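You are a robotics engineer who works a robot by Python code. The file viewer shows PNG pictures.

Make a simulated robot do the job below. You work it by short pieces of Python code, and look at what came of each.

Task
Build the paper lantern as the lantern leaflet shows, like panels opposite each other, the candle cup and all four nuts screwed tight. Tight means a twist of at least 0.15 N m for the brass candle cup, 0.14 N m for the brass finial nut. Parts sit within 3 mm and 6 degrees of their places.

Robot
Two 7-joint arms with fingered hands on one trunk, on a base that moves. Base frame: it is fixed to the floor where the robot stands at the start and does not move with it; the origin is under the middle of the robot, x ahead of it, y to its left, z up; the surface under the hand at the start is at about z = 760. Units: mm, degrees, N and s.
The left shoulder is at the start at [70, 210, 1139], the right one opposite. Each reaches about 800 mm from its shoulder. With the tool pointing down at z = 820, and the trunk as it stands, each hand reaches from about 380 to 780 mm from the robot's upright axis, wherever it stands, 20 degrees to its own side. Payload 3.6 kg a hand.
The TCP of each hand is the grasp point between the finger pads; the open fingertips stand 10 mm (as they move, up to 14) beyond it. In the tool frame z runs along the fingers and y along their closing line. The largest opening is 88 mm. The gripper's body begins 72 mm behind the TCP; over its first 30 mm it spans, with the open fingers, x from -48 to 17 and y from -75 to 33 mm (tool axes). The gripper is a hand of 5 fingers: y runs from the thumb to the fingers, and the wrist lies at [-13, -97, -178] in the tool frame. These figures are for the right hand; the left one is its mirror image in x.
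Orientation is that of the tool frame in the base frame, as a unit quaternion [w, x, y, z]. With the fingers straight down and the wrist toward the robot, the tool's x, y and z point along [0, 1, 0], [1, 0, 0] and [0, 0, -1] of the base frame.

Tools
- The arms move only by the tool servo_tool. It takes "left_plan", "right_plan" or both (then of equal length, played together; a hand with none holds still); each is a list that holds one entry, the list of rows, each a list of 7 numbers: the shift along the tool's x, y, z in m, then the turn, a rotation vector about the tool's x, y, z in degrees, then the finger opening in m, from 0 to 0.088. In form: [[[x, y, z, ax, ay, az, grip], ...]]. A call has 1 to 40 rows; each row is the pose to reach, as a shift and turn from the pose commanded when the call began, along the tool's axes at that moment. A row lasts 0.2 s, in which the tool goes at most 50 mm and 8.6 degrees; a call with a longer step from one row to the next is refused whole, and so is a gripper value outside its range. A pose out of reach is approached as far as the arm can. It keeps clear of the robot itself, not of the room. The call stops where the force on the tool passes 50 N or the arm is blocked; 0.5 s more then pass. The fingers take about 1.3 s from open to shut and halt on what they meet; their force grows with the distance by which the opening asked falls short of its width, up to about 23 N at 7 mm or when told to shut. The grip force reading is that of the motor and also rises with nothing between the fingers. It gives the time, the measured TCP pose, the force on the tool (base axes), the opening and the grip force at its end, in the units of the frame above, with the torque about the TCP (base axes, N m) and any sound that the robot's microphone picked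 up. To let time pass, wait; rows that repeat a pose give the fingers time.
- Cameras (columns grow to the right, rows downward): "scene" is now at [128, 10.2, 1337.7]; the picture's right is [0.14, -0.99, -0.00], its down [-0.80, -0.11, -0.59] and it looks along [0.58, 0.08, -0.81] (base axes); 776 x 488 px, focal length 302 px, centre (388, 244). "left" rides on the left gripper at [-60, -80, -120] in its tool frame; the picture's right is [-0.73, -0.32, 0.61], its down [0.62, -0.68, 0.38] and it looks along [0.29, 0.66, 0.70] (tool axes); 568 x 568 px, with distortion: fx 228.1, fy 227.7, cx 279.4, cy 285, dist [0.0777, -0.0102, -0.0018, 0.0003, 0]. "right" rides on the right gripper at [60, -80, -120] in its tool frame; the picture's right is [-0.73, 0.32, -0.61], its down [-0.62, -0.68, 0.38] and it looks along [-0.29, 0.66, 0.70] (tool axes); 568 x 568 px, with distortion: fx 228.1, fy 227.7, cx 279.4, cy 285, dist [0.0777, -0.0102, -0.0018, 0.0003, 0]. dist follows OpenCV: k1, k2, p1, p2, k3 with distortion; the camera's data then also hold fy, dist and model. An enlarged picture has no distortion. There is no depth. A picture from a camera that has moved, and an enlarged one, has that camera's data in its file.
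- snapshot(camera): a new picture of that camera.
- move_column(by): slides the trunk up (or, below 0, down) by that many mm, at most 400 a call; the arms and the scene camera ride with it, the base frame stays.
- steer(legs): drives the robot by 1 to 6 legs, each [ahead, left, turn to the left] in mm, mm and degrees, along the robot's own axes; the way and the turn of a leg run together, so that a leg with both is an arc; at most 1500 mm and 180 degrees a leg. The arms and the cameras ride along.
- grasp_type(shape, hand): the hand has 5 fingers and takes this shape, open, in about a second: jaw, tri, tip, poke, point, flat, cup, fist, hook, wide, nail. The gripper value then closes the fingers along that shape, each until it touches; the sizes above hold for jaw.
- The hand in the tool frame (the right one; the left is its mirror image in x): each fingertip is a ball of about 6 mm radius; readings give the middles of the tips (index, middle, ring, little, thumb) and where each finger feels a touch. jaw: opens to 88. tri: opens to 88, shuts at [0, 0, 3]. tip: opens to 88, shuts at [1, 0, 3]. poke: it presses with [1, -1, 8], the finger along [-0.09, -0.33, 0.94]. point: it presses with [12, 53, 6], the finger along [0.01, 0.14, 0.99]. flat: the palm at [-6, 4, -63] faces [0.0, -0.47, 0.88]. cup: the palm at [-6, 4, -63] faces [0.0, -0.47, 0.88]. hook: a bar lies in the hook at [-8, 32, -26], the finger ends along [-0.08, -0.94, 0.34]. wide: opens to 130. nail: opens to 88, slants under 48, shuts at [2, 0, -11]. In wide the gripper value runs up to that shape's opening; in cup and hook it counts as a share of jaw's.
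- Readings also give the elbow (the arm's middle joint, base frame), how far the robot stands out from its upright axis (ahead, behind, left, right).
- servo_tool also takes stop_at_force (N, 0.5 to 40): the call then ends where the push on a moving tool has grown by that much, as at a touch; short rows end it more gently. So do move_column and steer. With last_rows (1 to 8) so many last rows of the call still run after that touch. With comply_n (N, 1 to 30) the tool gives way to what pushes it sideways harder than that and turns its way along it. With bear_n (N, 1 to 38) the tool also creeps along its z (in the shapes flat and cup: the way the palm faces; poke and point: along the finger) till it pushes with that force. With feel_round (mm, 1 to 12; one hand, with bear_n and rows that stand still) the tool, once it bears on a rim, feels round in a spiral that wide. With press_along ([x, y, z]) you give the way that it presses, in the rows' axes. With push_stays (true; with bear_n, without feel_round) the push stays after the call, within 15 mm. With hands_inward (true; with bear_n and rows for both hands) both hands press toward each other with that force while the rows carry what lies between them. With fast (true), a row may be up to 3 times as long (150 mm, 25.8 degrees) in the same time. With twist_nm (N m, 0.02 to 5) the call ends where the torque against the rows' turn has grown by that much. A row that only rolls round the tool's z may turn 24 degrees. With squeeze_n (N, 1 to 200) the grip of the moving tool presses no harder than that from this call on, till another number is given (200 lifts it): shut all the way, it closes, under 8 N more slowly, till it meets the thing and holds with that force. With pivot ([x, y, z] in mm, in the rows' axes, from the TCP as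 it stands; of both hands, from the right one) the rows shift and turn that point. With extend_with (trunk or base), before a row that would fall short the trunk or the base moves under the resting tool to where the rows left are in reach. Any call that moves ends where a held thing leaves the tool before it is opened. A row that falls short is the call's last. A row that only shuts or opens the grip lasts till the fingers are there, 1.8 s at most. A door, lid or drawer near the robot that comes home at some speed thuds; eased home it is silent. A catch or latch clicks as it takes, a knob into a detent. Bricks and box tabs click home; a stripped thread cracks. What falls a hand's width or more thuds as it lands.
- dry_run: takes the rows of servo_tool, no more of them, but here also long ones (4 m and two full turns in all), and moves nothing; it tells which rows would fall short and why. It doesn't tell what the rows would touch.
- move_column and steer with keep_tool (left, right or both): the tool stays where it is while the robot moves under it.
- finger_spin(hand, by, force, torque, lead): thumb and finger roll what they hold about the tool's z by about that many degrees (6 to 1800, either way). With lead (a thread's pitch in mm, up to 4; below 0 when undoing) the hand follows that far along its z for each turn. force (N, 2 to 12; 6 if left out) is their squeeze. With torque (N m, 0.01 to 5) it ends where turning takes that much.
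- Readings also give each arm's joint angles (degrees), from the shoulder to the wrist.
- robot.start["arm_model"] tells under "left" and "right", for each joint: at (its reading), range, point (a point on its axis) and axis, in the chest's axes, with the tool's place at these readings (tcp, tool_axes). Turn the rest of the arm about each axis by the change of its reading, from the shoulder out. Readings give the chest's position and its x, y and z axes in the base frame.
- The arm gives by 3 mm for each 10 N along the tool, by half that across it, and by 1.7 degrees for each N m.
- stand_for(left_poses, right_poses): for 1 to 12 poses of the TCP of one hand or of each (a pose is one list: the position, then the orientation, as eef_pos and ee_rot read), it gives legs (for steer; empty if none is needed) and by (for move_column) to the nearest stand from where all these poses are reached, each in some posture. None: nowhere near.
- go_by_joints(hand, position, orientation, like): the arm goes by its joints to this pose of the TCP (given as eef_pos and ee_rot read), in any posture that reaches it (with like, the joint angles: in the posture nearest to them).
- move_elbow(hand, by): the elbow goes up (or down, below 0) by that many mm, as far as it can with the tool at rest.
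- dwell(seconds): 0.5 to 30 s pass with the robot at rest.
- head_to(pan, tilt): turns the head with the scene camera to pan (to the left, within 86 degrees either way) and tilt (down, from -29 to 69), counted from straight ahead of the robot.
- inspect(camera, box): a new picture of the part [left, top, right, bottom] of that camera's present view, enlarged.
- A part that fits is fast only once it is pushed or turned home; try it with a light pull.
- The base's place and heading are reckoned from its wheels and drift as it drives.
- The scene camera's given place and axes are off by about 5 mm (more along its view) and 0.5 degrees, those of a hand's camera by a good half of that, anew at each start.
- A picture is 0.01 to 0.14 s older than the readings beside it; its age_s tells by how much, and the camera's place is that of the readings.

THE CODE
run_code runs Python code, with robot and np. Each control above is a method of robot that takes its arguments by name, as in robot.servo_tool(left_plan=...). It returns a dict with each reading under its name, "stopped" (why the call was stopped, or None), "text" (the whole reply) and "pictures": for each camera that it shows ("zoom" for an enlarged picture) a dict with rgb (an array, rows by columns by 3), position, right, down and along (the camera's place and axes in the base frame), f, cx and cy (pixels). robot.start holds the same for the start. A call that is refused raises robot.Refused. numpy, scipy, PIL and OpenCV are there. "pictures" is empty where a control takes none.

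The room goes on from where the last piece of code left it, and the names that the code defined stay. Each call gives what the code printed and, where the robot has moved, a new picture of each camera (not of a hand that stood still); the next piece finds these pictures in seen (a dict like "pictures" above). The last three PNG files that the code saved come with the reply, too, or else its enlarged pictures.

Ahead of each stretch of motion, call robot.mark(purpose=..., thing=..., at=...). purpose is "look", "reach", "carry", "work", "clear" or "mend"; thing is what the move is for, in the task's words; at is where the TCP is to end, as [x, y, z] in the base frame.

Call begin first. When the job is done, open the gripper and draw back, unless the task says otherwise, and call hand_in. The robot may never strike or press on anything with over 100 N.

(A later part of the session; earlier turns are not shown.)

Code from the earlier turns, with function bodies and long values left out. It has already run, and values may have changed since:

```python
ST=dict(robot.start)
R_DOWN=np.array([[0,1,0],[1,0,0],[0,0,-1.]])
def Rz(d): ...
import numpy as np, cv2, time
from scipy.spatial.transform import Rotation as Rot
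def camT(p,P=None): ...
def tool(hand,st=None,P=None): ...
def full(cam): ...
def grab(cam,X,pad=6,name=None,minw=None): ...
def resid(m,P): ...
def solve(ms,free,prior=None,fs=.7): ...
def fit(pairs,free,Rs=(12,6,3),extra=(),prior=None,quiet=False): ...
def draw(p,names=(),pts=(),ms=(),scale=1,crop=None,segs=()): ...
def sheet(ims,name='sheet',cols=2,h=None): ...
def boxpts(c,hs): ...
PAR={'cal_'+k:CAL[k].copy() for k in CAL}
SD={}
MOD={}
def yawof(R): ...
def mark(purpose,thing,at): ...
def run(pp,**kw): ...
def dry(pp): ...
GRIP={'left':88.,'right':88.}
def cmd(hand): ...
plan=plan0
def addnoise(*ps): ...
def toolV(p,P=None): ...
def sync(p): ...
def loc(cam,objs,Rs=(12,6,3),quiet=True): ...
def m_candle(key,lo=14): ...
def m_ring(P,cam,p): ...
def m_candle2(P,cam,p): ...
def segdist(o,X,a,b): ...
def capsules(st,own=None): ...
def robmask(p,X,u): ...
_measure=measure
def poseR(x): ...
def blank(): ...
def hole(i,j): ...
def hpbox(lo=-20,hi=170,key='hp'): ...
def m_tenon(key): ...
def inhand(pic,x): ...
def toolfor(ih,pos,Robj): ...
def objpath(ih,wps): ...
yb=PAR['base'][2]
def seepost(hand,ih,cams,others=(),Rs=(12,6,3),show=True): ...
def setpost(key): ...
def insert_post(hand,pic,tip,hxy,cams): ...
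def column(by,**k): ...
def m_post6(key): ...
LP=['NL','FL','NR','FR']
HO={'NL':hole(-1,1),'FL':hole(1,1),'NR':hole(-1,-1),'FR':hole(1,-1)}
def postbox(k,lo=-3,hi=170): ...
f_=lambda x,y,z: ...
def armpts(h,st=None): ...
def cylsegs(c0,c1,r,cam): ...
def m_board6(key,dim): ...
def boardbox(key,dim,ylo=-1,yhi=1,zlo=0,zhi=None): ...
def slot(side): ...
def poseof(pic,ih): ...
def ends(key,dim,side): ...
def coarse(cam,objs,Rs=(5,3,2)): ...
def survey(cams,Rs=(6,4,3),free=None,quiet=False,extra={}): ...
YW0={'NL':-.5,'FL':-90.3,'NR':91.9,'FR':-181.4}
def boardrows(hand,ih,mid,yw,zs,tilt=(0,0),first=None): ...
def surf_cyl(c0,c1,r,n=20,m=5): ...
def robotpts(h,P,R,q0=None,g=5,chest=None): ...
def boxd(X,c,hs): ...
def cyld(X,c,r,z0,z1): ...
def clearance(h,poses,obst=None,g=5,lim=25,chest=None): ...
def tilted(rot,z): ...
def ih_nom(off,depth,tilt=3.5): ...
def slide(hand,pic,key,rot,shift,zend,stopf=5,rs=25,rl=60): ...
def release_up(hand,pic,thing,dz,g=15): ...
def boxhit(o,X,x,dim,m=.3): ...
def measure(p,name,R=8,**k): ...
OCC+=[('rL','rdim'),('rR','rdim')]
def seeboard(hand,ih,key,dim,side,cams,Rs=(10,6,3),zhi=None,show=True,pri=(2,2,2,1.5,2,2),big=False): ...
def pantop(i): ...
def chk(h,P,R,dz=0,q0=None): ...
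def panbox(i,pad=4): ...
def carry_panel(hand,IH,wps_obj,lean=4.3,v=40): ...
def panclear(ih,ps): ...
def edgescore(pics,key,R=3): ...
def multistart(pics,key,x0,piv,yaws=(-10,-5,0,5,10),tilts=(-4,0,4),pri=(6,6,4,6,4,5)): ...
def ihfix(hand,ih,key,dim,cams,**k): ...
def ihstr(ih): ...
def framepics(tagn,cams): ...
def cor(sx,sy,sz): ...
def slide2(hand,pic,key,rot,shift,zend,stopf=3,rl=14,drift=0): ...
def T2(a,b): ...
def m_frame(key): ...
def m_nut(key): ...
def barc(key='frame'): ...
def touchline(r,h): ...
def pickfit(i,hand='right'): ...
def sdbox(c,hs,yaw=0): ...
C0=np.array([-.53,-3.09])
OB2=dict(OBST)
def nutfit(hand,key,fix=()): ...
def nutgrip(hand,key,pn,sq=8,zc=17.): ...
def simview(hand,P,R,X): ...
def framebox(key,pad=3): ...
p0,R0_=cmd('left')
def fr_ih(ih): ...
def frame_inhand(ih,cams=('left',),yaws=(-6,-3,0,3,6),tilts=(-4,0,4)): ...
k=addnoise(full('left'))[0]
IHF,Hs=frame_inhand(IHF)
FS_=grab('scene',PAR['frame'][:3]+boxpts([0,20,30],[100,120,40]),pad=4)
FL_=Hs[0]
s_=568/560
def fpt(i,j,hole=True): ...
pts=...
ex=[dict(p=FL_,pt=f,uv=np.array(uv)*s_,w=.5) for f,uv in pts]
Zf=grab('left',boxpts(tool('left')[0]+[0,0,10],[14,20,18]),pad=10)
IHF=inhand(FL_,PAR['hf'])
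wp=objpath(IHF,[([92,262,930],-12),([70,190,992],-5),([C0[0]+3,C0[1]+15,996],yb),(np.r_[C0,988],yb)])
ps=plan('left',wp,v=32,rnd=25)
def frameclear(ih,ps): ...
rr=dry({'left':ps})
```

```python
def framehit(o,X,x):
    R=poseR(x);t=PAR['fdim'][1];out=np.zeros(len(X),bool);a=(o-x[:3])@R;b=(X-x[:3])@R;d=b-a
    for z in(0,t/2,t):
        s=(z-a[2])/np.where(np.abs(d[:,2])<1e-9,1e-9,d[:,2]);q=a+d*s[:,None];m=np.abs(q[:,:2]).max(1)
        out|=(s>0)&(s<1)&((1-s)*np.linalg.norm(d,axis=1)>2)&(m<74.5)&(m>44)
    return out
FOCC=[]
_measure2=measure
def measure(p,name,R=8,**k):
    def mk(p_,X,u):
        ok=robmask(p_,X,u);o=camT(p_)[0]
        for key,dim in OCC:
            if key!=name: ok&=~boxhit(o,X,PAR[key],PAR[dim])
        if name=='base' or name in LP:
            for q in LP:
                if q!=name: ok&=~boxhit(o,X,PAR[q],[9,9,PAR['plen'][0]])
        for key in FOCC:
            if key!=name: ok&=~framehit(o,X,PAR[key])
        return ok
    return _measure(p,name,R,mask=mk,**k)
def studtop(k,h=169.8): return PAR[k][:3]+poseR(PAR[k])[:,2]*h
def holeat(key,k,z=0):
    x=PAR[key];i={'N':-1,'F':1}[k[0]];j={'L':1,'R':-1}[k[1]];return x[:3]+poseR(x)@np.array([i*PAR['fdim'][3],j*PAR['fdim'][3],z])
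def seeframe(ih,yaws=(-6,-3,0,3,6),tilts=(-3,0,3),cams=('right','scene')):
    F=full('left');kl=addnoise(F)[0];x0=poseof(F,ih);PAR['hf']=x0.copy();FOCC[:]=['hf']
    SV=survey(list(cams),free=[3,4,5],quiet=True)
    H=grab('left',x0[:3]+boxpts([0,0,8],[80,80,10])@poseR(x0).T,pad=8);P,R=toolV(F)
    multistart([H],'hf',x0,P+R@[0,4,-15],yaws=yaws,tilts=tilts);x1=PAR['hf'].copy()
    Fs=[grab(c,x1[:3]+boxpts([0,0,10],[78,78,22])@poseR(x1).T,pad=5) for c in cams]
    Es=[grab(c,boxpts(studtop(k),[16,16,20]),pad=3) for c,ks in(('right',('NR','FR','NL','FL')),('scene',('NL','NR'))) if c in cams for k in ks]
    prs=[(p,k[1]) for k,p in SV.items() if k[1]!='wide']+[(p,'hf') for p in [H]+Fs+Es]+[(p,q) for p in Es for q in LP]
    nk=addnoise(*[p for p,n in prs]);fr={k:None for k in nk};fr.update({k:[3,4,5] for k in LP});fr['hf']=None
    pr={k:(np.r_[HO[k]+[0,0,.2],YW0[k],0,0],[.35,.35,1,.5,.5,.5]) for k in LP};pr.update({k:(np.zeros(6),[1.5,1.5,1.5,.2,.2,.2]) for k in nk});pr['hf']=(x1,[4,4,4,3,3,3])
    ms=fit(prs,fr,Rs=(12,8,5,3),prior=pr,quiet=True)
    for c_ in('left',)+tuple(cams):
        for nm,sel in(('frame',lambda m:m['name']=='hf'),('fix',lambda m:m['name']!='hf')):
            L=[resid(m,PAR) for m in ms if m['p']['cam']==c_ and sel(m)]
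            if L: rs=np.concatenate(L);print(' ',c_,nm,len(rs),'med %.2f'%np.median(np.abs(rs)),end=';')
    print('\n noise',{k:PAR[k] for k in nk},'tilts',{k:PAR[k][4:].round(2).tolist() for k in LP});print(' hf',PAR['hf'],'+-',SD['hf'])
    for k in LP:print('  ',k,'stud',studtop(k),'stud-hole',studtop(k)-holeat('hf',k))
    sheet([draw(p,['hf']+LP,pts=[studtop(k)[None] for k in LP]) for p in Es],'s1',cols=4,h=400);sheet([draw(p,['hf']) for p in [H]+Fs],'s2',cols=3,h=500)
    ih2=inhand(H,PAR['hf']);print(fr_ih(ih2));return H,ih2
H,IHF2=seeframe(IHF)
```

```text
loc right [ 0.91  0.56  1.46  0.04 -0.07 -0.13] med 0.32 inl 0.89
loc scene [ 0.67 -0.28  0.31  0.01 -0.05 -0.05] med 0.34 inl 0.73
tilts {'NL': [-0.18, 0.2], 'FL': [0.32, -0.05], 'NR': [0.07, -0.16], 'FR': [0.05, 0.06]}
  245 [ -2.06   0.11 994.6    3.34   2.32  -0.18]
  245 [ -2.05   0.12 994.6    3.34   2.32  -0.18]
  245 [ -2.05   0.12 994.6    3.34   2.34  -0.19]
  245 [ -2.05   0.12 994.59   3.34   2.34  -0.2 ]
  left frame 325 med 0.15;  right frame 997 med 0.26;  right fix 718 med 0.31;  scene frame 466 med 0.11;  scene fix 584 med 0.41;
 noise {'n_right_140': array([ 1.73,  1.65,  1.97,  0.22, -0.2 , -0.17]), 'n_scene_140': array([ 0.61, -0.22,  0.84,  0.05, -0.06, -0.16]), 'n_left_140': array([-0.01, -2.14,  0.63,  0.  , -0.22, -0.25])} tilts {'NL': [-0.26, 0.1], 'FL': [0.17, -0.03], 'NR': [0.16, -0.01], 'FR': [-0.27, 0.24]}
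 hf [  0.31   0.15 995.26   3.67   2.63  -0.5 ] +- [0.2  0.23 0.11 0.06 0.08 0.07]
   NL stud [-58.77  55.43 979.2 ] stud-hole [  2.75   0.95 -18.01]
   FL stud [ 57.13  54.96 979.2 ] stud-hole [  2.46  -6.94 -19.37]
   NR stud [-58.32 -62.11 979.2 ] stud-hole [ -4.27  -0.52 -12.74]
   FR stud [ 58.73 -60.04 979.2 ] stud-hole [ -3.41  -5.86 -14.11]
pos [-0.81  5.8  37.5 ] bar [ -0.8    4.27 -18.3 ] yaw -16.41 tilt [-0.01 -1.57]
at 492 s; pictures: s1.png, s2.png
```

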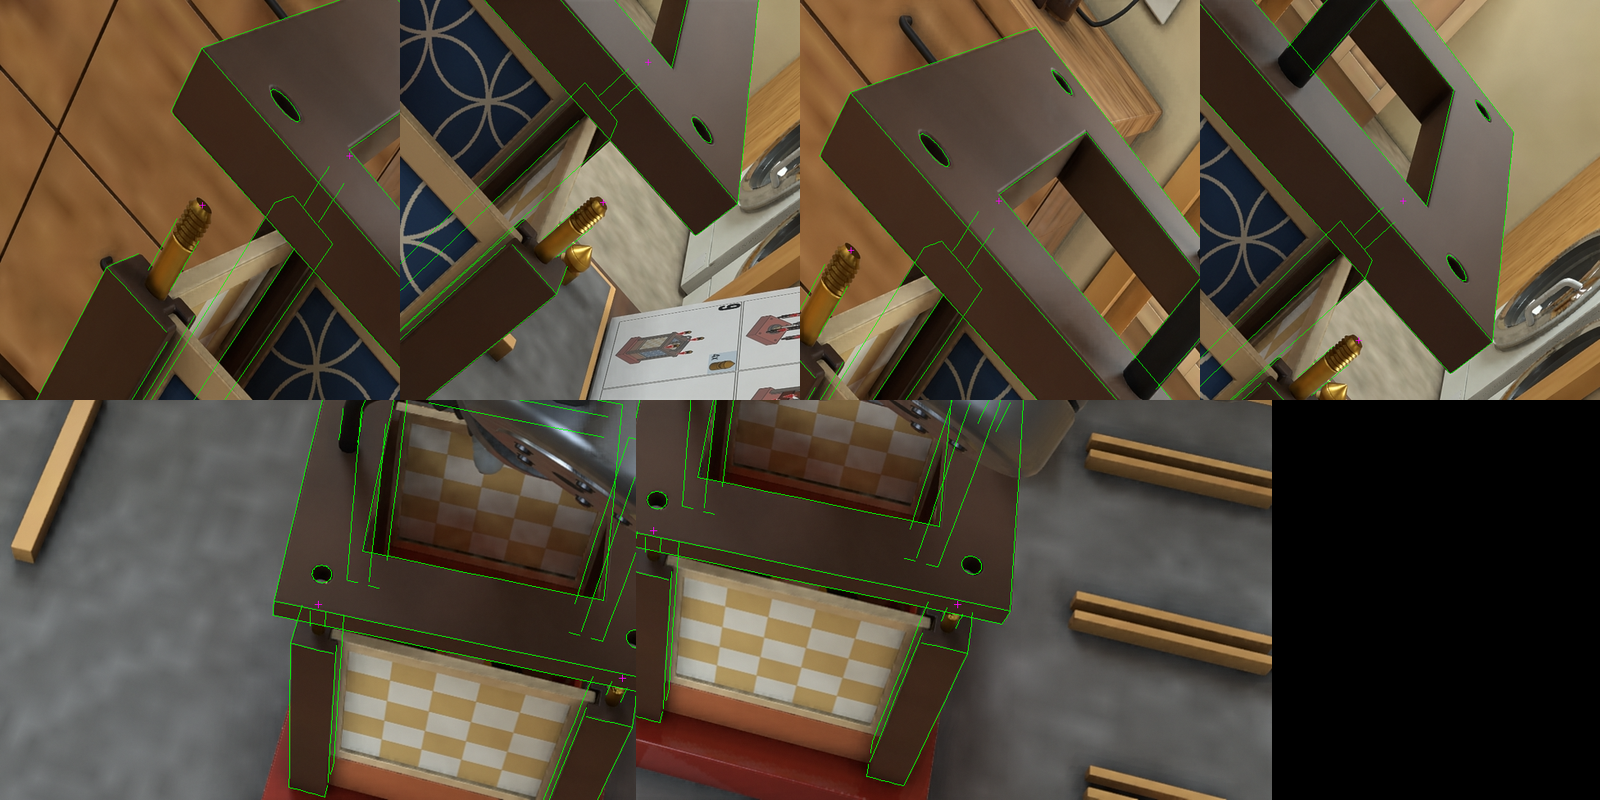

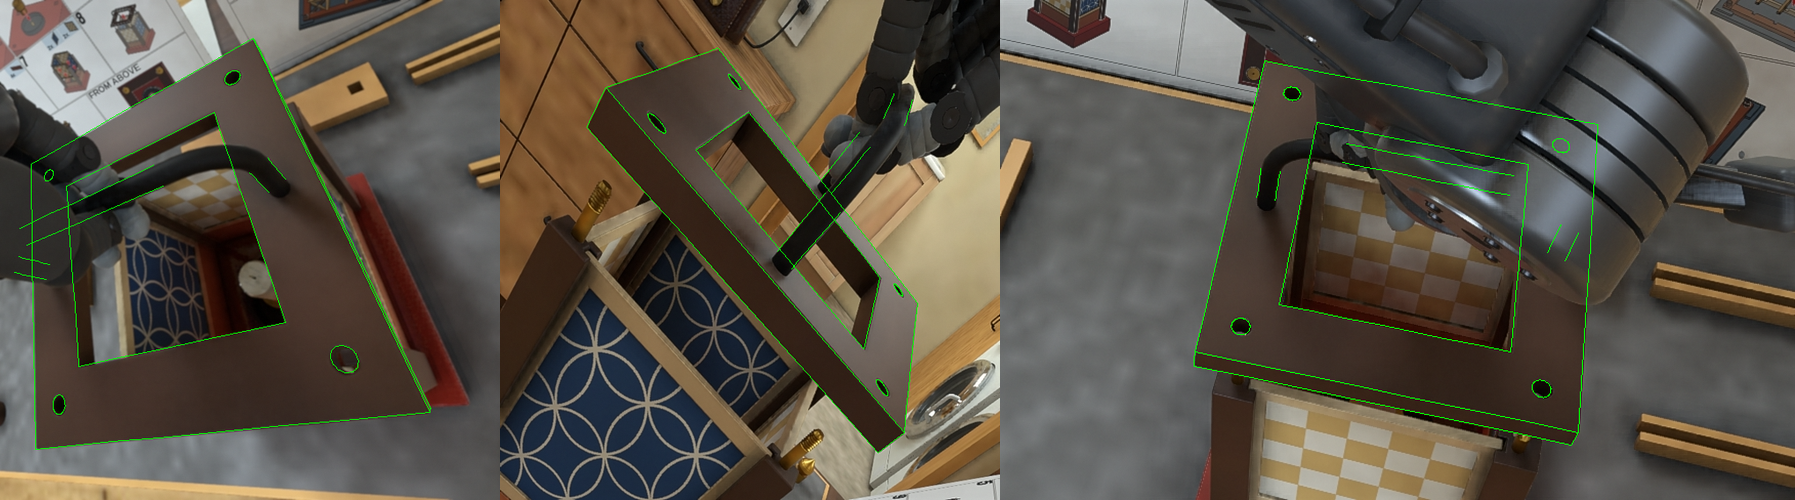

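```python
IHF=IHF2;sync(H);midF=np.array([-.4,-3.0,0]);P,R=cmd('left')
tg=boardrows('left',IHF,midF,yb,[992,986,983,982.3])
r=run({'left':tg},stop_at_force=3);print(ST['left_fingertips'])
H,IHF2=seeframe(IHF,yaws=(-3,0,3),tilts=(0,))
```

```text
visual-cmd [-0.24  1.35  2.67] [ 0.18 -0.1   0.03]
t 494.4 stopped: None
  > left_touch: [[-8.0, 6.6, -15.9], [7.7, 9.1, -13.6], -, -, [-2.0, -0.3, -18.1]]
  > right_touch: [[0.1, 10.4, 3.3], -, -, -, [0.8, -8.7, 0.0]]
  > left joints allow a turn about the tool's z of: [80.0, -70.0]
  left T [  -7.19   -3.69 1018.4 ] yaw 16.6 z [-0.027, -0.012, -1.0] F [ 0.14 -0.79 -1.5 ] M [ 0.    0.03 -0.02] w 0.0 gf 22.6 q [109.3, 2.1, -124.2, 111.0, 63.0, -70.0, 127.1] chest z 1287.7
   read-cmd [-1.99 -0.08 -1.54 -0.25  0.05 -0.22]
[[-6.7, 0.2, 1.2], [8.4, -2.8, 0.4], [21.0, -4.6, -54.6], [31.3, -4.7, -58.9], [0.0, 6.2, -1.9]]
loc right [ 0.48  0.96  2.18  0.12 -0.01 -0.14] med 0.30 inl 0.89
loc scene [-0.04 -0.18  0.83  0.01 -0.   -0.03] med 0.47 inl 0.71
tilts {'NL': [-0.23, 0.15], 'FL': [0.17, -0.1], 'NR': [0.42, -0.1], 'FR': [-0.14, 0.04]}
  232 [ -1.11  -1.59 982.83   1.15   0.92   0.03]
  232 [ -1.11  -1.6  982.84   1.16   0.94   0.03]
  232 [ -1.11  -1.6  982.84   1.16   0.94   0.03]
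  left frame 319 med 0.15;  right frame 1074 med 0.24;  right fix 660 med 0.30;  scene frame 417 med 0.20;  scene fix 514 med 0.36;
 noise {'n_right_141': array([ 1.86,  1.5 ,  2.7 ,  0.2 , -0.22, -0.17]), 'n_scene_141': array([-0.93,  0.38,  1.3 ,  0.1 ,  0.05, -0.18]), 'n_left_141': array([ 1.5 , -0.5 ,  1.42,  0.03, -0.08, -0.17])} tilts {'NL': [-0.31, 0.26], 'FL': [0.12, -0.04], 'NR': [0.33, 0.11], 'FR': [-0.1, 0.22]}
 hf [  0.1   -2.21 981.18   1.37   1.16  -0.23] +- [0.19 0.22 0.11 0.06 0.08 0.07]
   NL stud [-58.32  55.58 979.2 ] stud-hole [ 1.17  0.98 -2.89]
   FL stud [ 57.12  55.12 979.2 ] stud-hole [ 0.21 -2.25 -3.42]
   NR stud [-57.96 -62.63 979.2 ] stud-hole [-1.25 -0.85 -0.54]
   FR stud [ 58.67 -60.56 979.2 ] stud-hole [-1.02 -1.55 -1.07]
pos [ 0.44  6.3  37.37] bar [ -0.72   4.32 -18.41] yaw -15.31 tilt [ 1.19 -2.04]
at 494 s; pictures: scene, left, s1.png, s2.png
```

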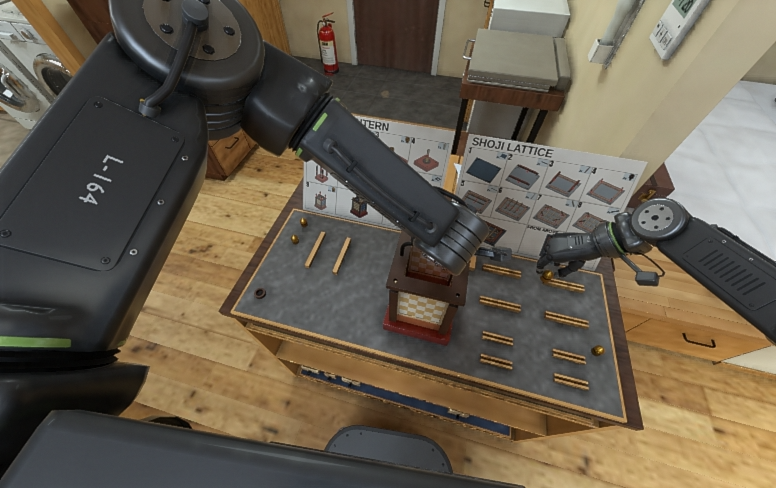

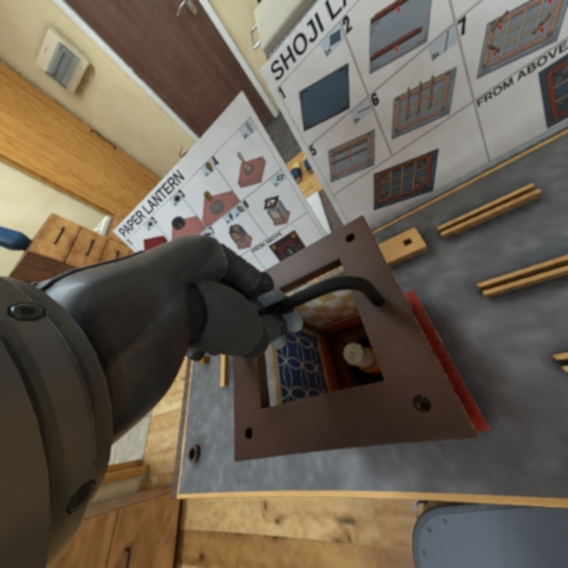

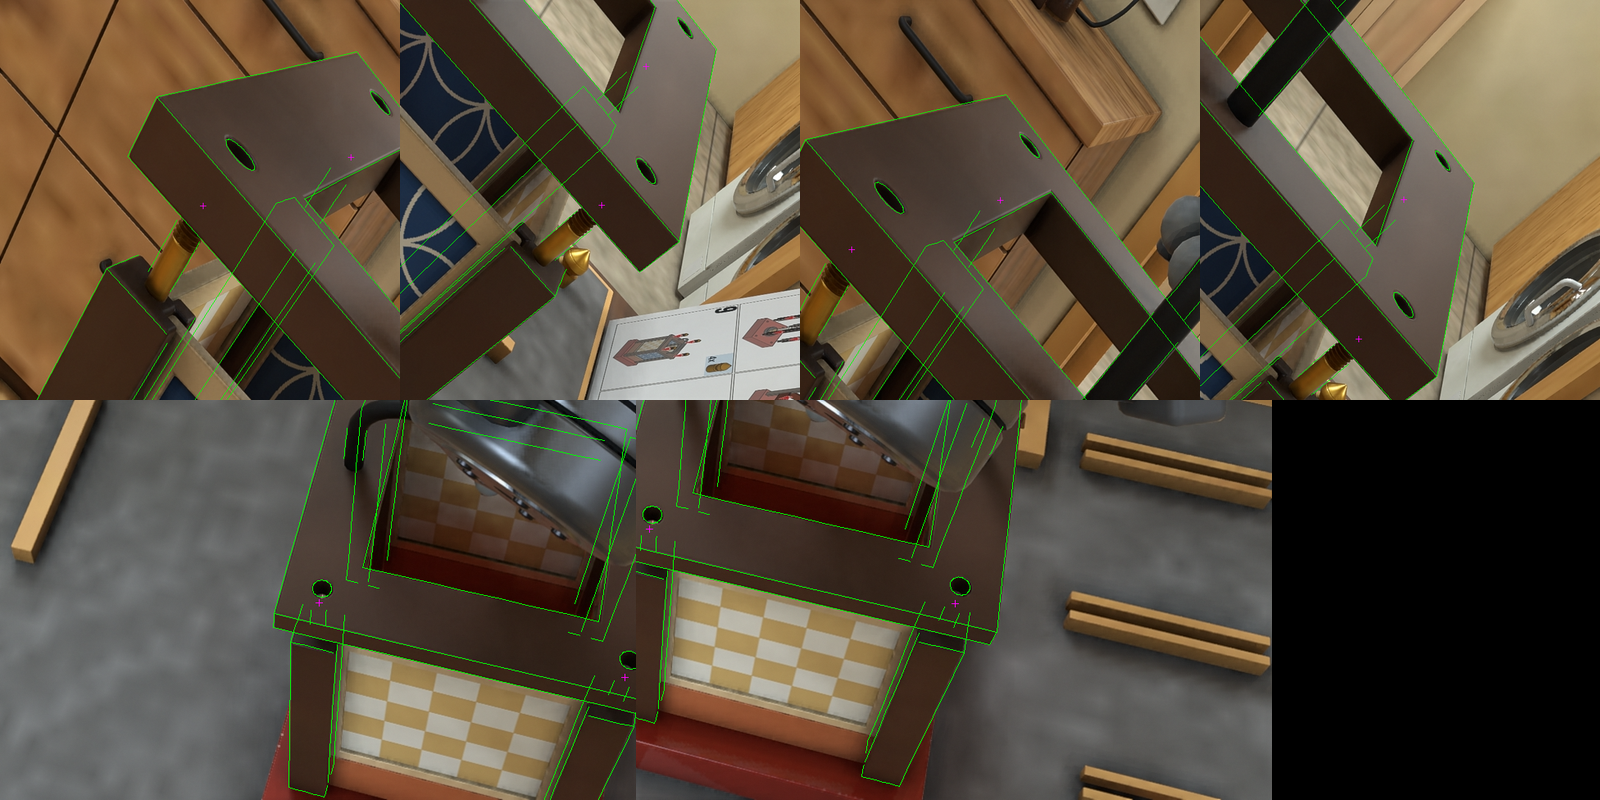

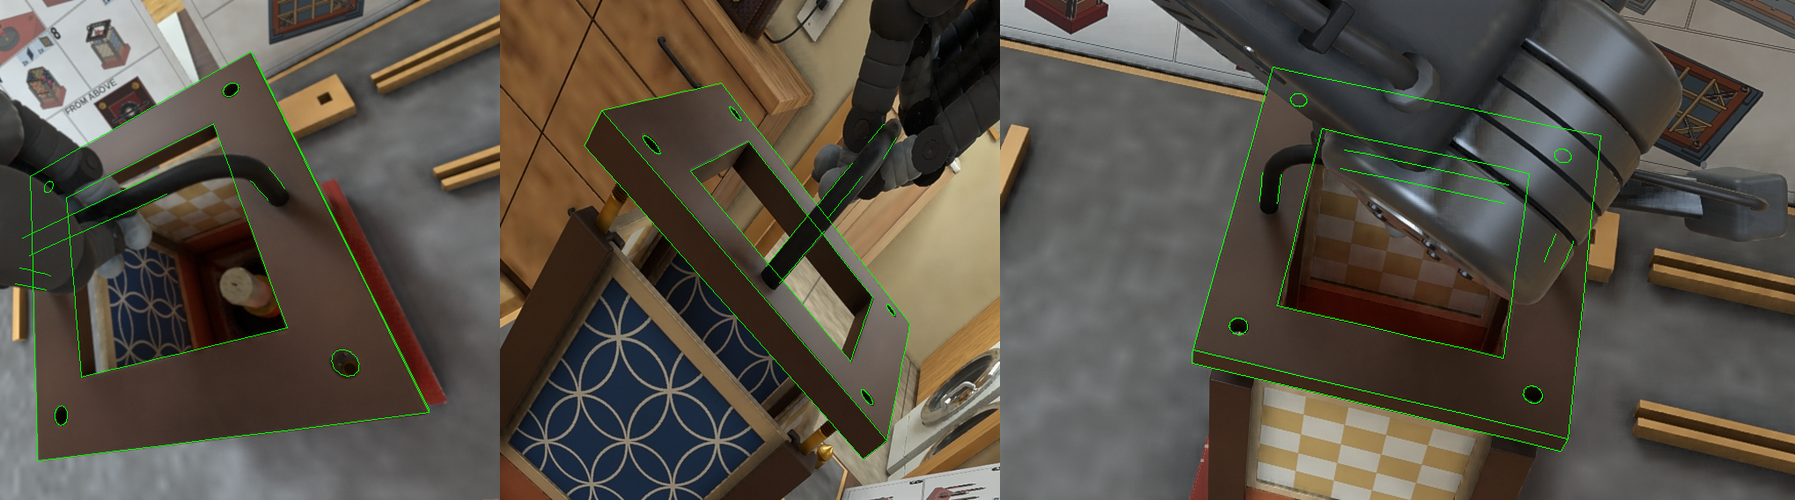

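```python
IHF=IHF2;sync(H);midF=np.array([-.25,-3.1,0])
r=run({'left':boardrows('left',IHF,midF,.35,[981.3,981,979,976.5,974,971])},stop_at_force=3);print(ST['left_fingertips'])
H,IHF2=seeframe(IHF,yaws=(-3,0,3),tilts=(-3,0,3))
```

```text
visual-cmd [ 0.28 -0.46 -1.24] [-0.13 -0.13 -0.13]
t 496.1 stopped: None
  > left_touch: [[-6.1, 7.0, -16.8], [8.9, 9.7, -14.0], -, -, [-2.4, -0.4, -17.2]]
  > right_touch: [[0.7, 10.3, 2.6], -, -, -, [1.2, -8.5, 1.0]]
  > left joints allow a turn about the tool's z of: [80.0, -70.0]
  left T [  -6.65   -5.15 1009.5 ] yaw 15.5 z [-0.034, -0.029, -0.999] F [ 0.64  0.3  -1.9 ] M [-0.01  0.01  0.01] w 0.0 gf 23.8 q [107.8, 2.7, -124.8, 110.7, 60.9, -68.5, 127.1] chest z 1287.7
   read-cmd [-1.52 -1.04  0.93  0.06  0.28 -0.09]
[[-6.7, 0.2, 1.2], [8.5, -3.1, -1.1], [21.0, -4.6, -54.6], [31.3, -4.7, -58.9], [0.0, 6.2, -1.9]]
loc right [ 0.4   0.55  2.23  0.02 -0.01 -0.05] med 0.33 inl 0.92
loc scene [-0.06  0.2   1.08  0.03 -0.02 -0.1 ] med 0.46 inl 0.68
tilts {'NL': [-0.24, 0.36], 'FL': [0.06, 0.05], 'NR': [0.41, -0.09], 'FR': [0.05, -0.05]}
  238 [ -0.89  -1.95 972.13  -0.06   0.71   0.23]
  238 [ -0.89  -1.95 972.13  -0.06   0.72   0.22]
  238 [ -0.89  -1.95 972.13  -0.06   0.71   0.22]
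  238 [ -0.89  -1.95 972.13  -0.06   0.71   0.23]
  left frame 323 med 0.16;  right frame 1044 med 0.25;  right fix 515 med 0.28;  scene frame 411 med 0.22;  scene fix 449 med 0.47;
 noise {'n_right_142': array([ 1.01,  2.35,  3.52,  0.34, -0.11, -0.13]), 'n_scene_142': array([-1.48,  0.62,  1.76,  0.11,  0.08, -0.19]), 'n_left_142': array([ 1.12, -0.32,  1.46, -0.03, -0.12, -0.09])} tilts {'NL': [-0.55, 0.19], 'FL': [0.1, -0.08], 'NR': [0.2, 0.07], 'FR': [0.45, -0.02]}
 hf [  0.06  -2.01 970.68   0.14   1.12   0.02] +- [0.17 0.21 0.12 0.06 0.09 0.07]
   NL stud [-58.5   56.31 979.19] stud-hole [-0.2   0.25  7.36]
   FL stud [ 57.    55.16 979.2 ] stud-hole [-1.14 -1.17  7.4 ]
   NR stud [-58.09 -62.22 979.2 ] stud-hole [-0.07 -1.87  9.64]
   FR stud [ 57.96 -62.19 979.2 ] stud-hole [-0.46 -2.12  9.67]
pos [ 1.67  6.43 37.05] bar [ -0.39   4.08 -18.68] yaw -15.56 tilt [ 2.11 -2.41]
at 496 s; pictures: scene, left, s1.png, s2.png
```

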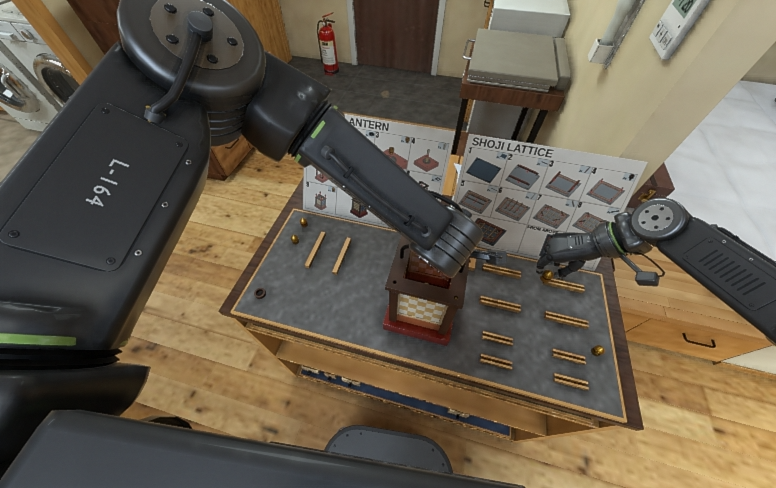

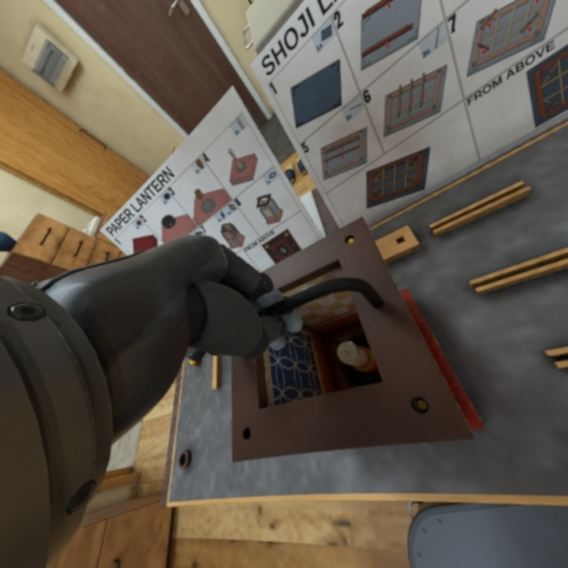

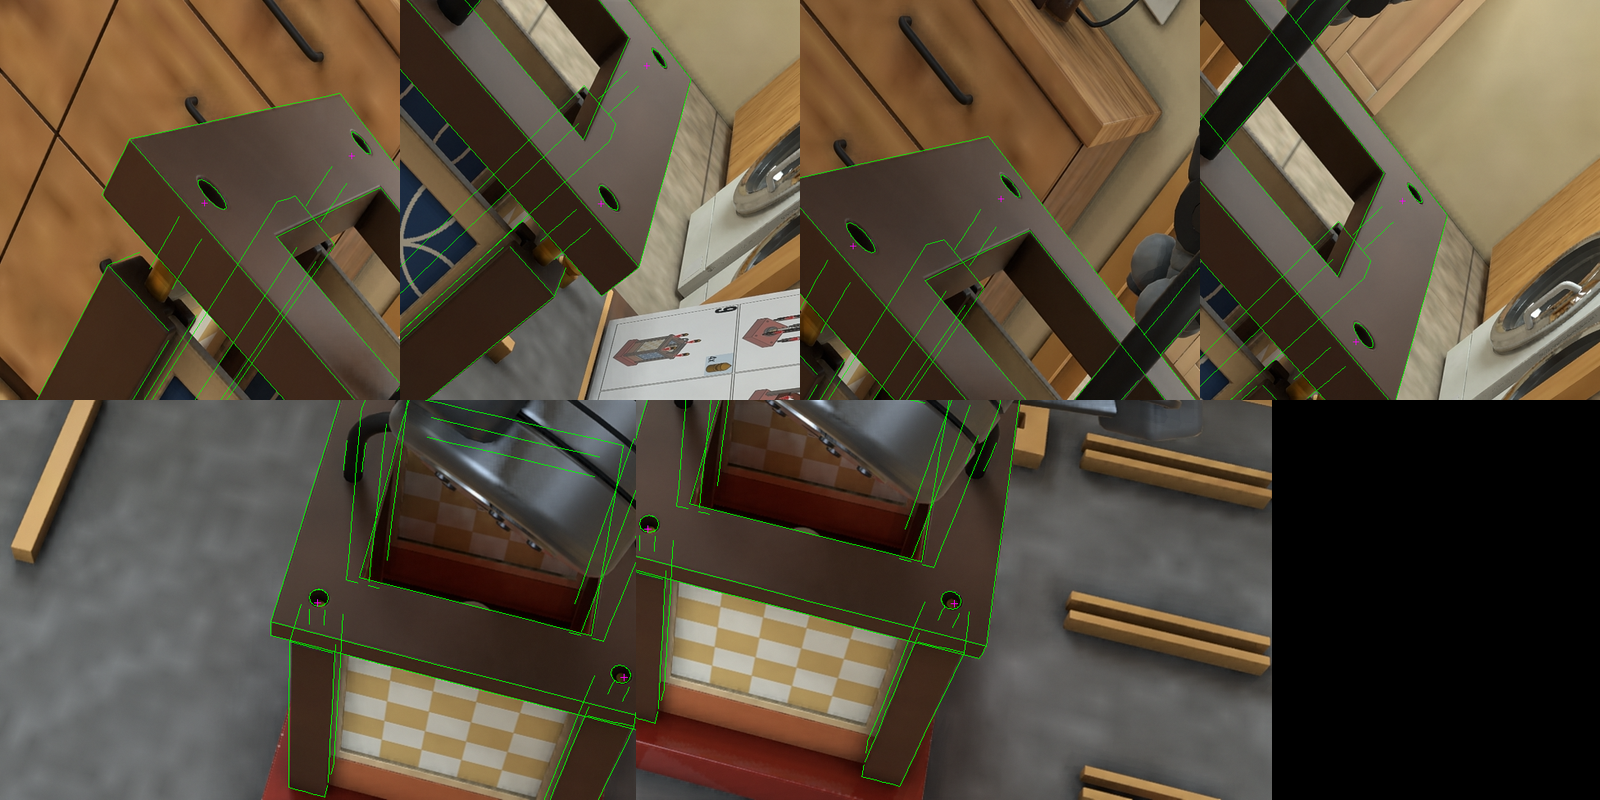

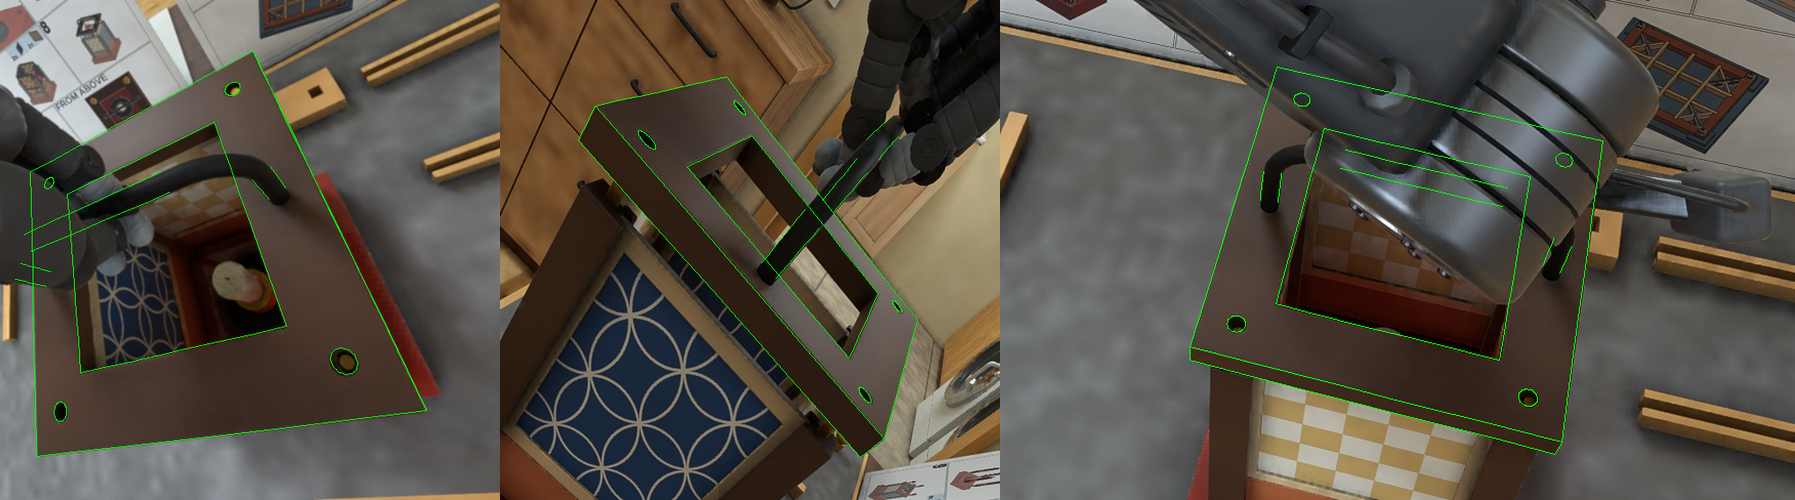

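```python
IHF=IHF2;sync(H);midF=np.array([-.4,-3.0,0])
r=run({'left':boardrows('left',IHF,midF,.35,[967,963,960,958.6,957.8])},stop_at_force=3);print(ST['left_fingertips'])
H,IHF2=seeframe(IHF,yaws=(0,),tilts=(0,))
```

```text
visual-cmd [ 0.6  -0.22 -0.6 ] [0.13 0.13 0.04]
t 498.0 stopped: None
  > left_touch: [[-7.5, 6.0, -16.3], [7.0, 8.2, -11.1], [25.1, 9.0, -27.9], -, [-1.1, 0.0, -18.0]]
  > right_touch: [[1.0, 10.5, 2.2], -, -, -, [0.9, -9.7, 2.0]]
  > left joints allow a turn about the tool's z of: [180.0, -80.0]
  left T [ -8.47  -4.3  996.6 ] yaw 15.8 z [-0.037, -0.048, -0.998] F [0.05 0.73 0.2 ] M [ 0.1  -0.05  0.01] w 0.0 gf 22.8 q [106.2, 2.5, -126.1, 110.5, 58.8, -67.3, 129.1] chest z 1288.5
   read-cmd [-3.47  0.32  1.47 -0.08  0.38 -0.08]
[[-6.0, -0.7, 1.0], [8.9, -5.9, -2.4], [21.0, -4.6, -54.6], [31.3, -4.7, -58.9], [-0.1, 7.6, -3.2]]
loc right [ 0.54  0.39  1.53 -0.02 -0.01  0.02] med 0.32 inl 0.89
loc scene [0.07 0.15 1.02 0.03 0.   0.01] med 0.45 inl 0.68
tilts {'NL': [-0.25, 0.04], 'FL': [-0.05, -0.31], 'NR': [0.09, -0.13], 'FR': [0.52, -0.11]}
  233 [ -3.31  -0.56 960.03   1.55  -0.23   0.12]
  left frame 317 med 0.17;  right frame 984 med 0.24;  right fix 427 med 0.28;  scene frame 369 med 0.20;  scene fix 413 med 0.29;
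 noise {'n_right_143': array([ 1.39,  1.54,  2.13,  0.19, -0.13, -0.11]), 'n_scene_143': array([-1.19, -0.22,  1.34,  0.05,  0.07, -0.17]), 'n_left_143': array([ 1.4 , -1.66,  0.28,  0.09, -0.09, -0.05])} tilts {'NL': [-0.18, -0.78], 'FL': [-0.13, -0.47], 'NR': [0.3, 0.02], 'FR': [1.09, -0.17]}
 hf [ -1.62  -2.08 959.81   1.61   0.09  -0.06] +- [0.17 0.21 0.19 0.06 0.1  0.07]
   NL stud [-61.39  55.2  979.19] stud-hole [ 0.06  0.73 19.36]
   FL stud [ 55.85  55.84 979.2 ] stud-hole [ 0.91 -1.9  19.25]
   NR stud [-58.23 -62.53 979.2 ] stud-hole [-0.04 -0.62 19.54]
   FR stud [ 57.51 -64.08 979.17] stud-hole [-0.7  -5.43 19.39]
pos [ 2.48  6.64 36.16] bar [  0.39   4.08 -19.57] yaw -14.33 tilt [ 2.15 -2.63]
at 498 s; pictures: scene, left, s1.png, s2.png
```

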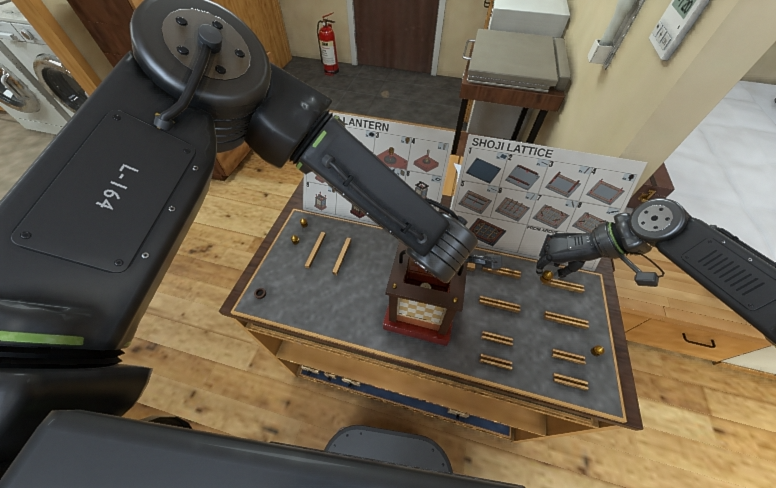

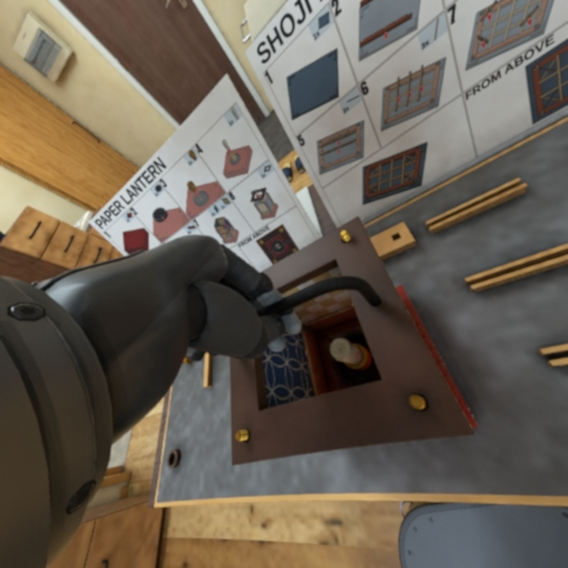

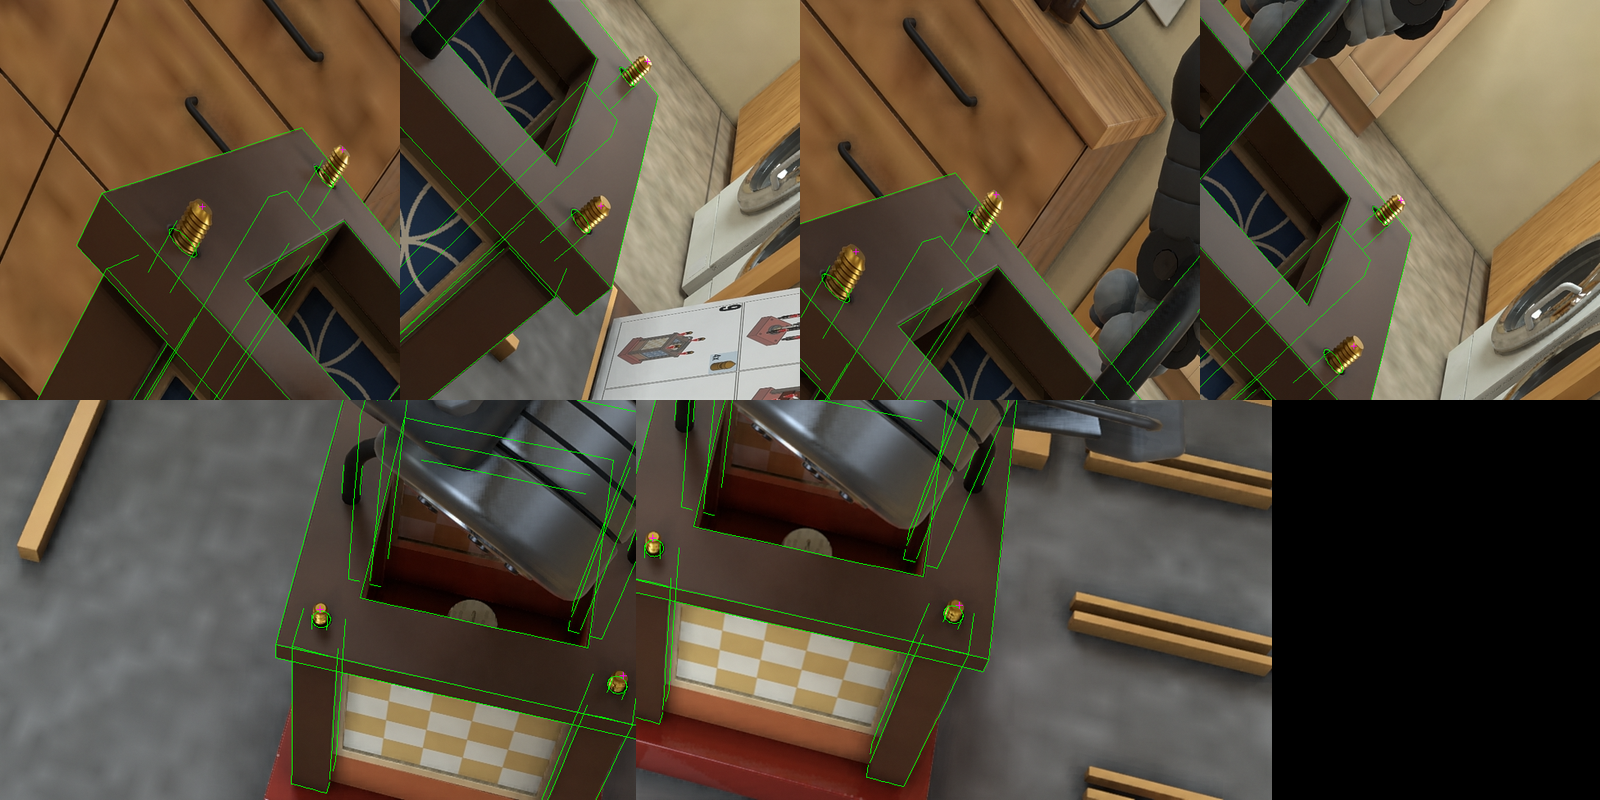

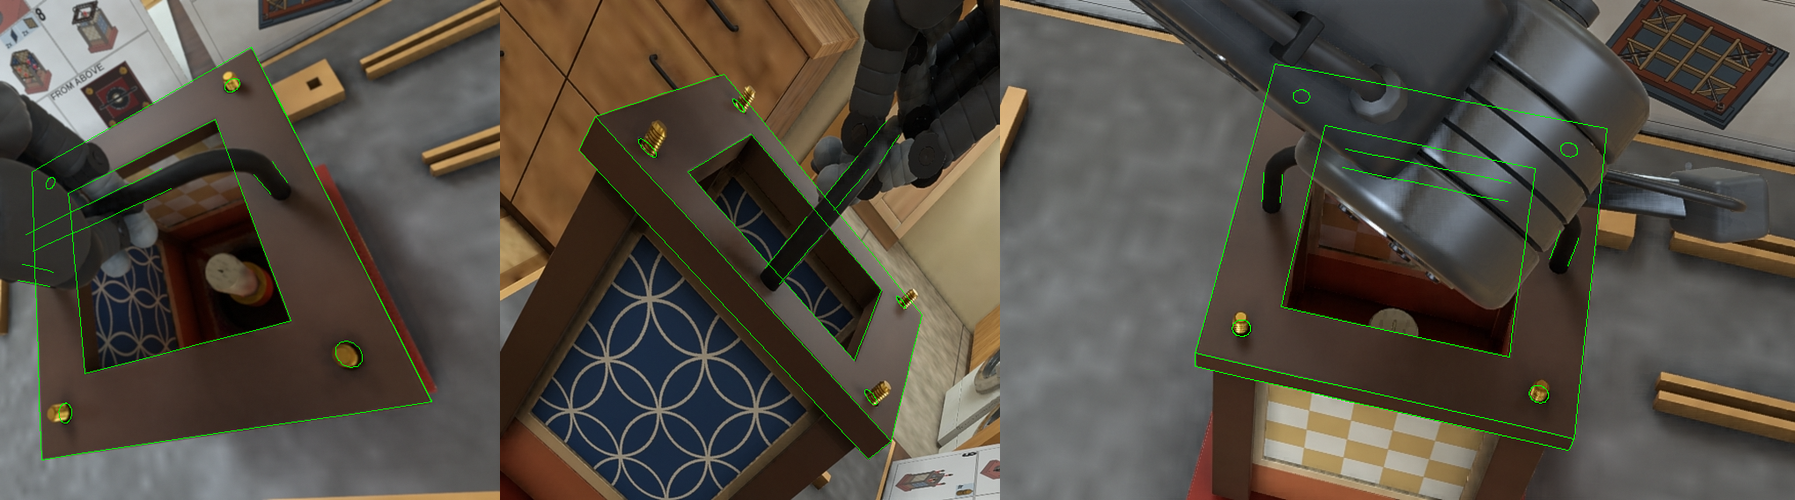

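```python
sync(H);p0,R0_=cmd('left');mark('clear','top frame',p0+[0,0,50]);GRIP['left']=36
sh=R0_@np.array([0,3,0.])
r=run({'left':[(p0,R0_,36),(p0+sh+[0,0,8],R0_,36),(p0+sh+[0,0,26],R0_,36),(p0+sh+[0,0,46],R0_,36)]})
ihx=inhand(full('left'),PAR['hf']);PAR['hf']=np.r_[C0,958.8,yb,0,0];ihx=inhand(full('left'),PAR['hf'])
H,_=seeframe(ihx,yaws=(-1,0,1),tilts=(0,))
```

```text
visual-cmd [-1.13  0.04  1.16] [-0.01  0.15  0.01]
t 500.4 stopped: None
  > right_touch: [[1.1, 9.5, 3.5], -, -, -, [1.4, -9.2, 0.7]]
  > left joints allow a turn about the tool's z of: [80.0, -70.0]
  left T [  -3.72   -2.58 1041.  ] yaw 15.7 z [-0.036, -0.053, -0.998] F [ 0.56 -0.52 -0.6 ] M [-0.03  0.   -0.02] w 36.7 gf 0.1 q [111.9, 4.8, -122.6, 112.4, 64.9, -67.8, 125.1] chest z 1287.4
   read-cmd [-0.47  1.17 -1.15 -0.31  0.16 -0.08]
loc right [ 1.62 -0.49  0.61 -0.06 -0.11  0.1 ] med 0.35 inl 0.91
loc scene [ 0.78  0.31  1.02  0.02 -0.06 -0.02] med 0.34 inl 0.73
tilts {'NL': [-0.04, -0.19], 'FL': [-0.04, -0.26], 'NR': [0.11, 0.04], 'FR': [0.39, 0.11]}
  242 [ -1.53  -2.16 961.85   0.55  -0.1    0.26]
  242 [ -1.53  -2.16 961.85   0.55  -0.1    0.26]
  242 [ -1.53  -2.16 961.84   0.55  -0.1    0.26]
  left frame 353 med 0.16;  right frame 1045 med 0.25;  right fix 416 med 0.29;  scene frame 650 med 0.11;  scene fix 428 med 0.32;
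 noise {'n_right_144': array([ 1.11,  1.35,  1.8 ,  0.21, -0.1 , -0.11]), 'n_scene_144': array([-0.66, -0.1 ,  1.42,  0.05,  0.02, -0.18]), 'n_left_144': array([ 1.53,  0.63,  1.5 ,  0.07, -0.09, -0.09])} tilts {'NL': [-0.12, -0.17], 'FL': [0.15, -0.11], 'NR': [0.28, -0.01], 'FR': [1.42, -0.2]}
 hf [ -1.01  -2.37 959.73   0.63   0.21  -0.05] +- [0.17 0.2  0.18 0.06 0.1  0.07]
   NL stud [-59.6   55.03 979.2 ] stud-hole [ 0.27 -0.17 19.31]
   FL stud [ 56.9   55.02 979.2 ] stud-hole [ 0.34 -1.46 19.2 ]
   NR stud [-58.32 -62.47 979.2 ] stud-hole [ 0.27 -1.24 19.74]
   FR stud [ 57.44 -65.07 979.15] stud-hole [-0.4  -5.12 19.57]
pos [ 4.42  5.92 80.33] bar [ 1.97  3.36 24.62] yaw -15.40 tilt [ 2.51 -2.64]
at 500 s; pictures: scene, left, s1.png, s2.png
```

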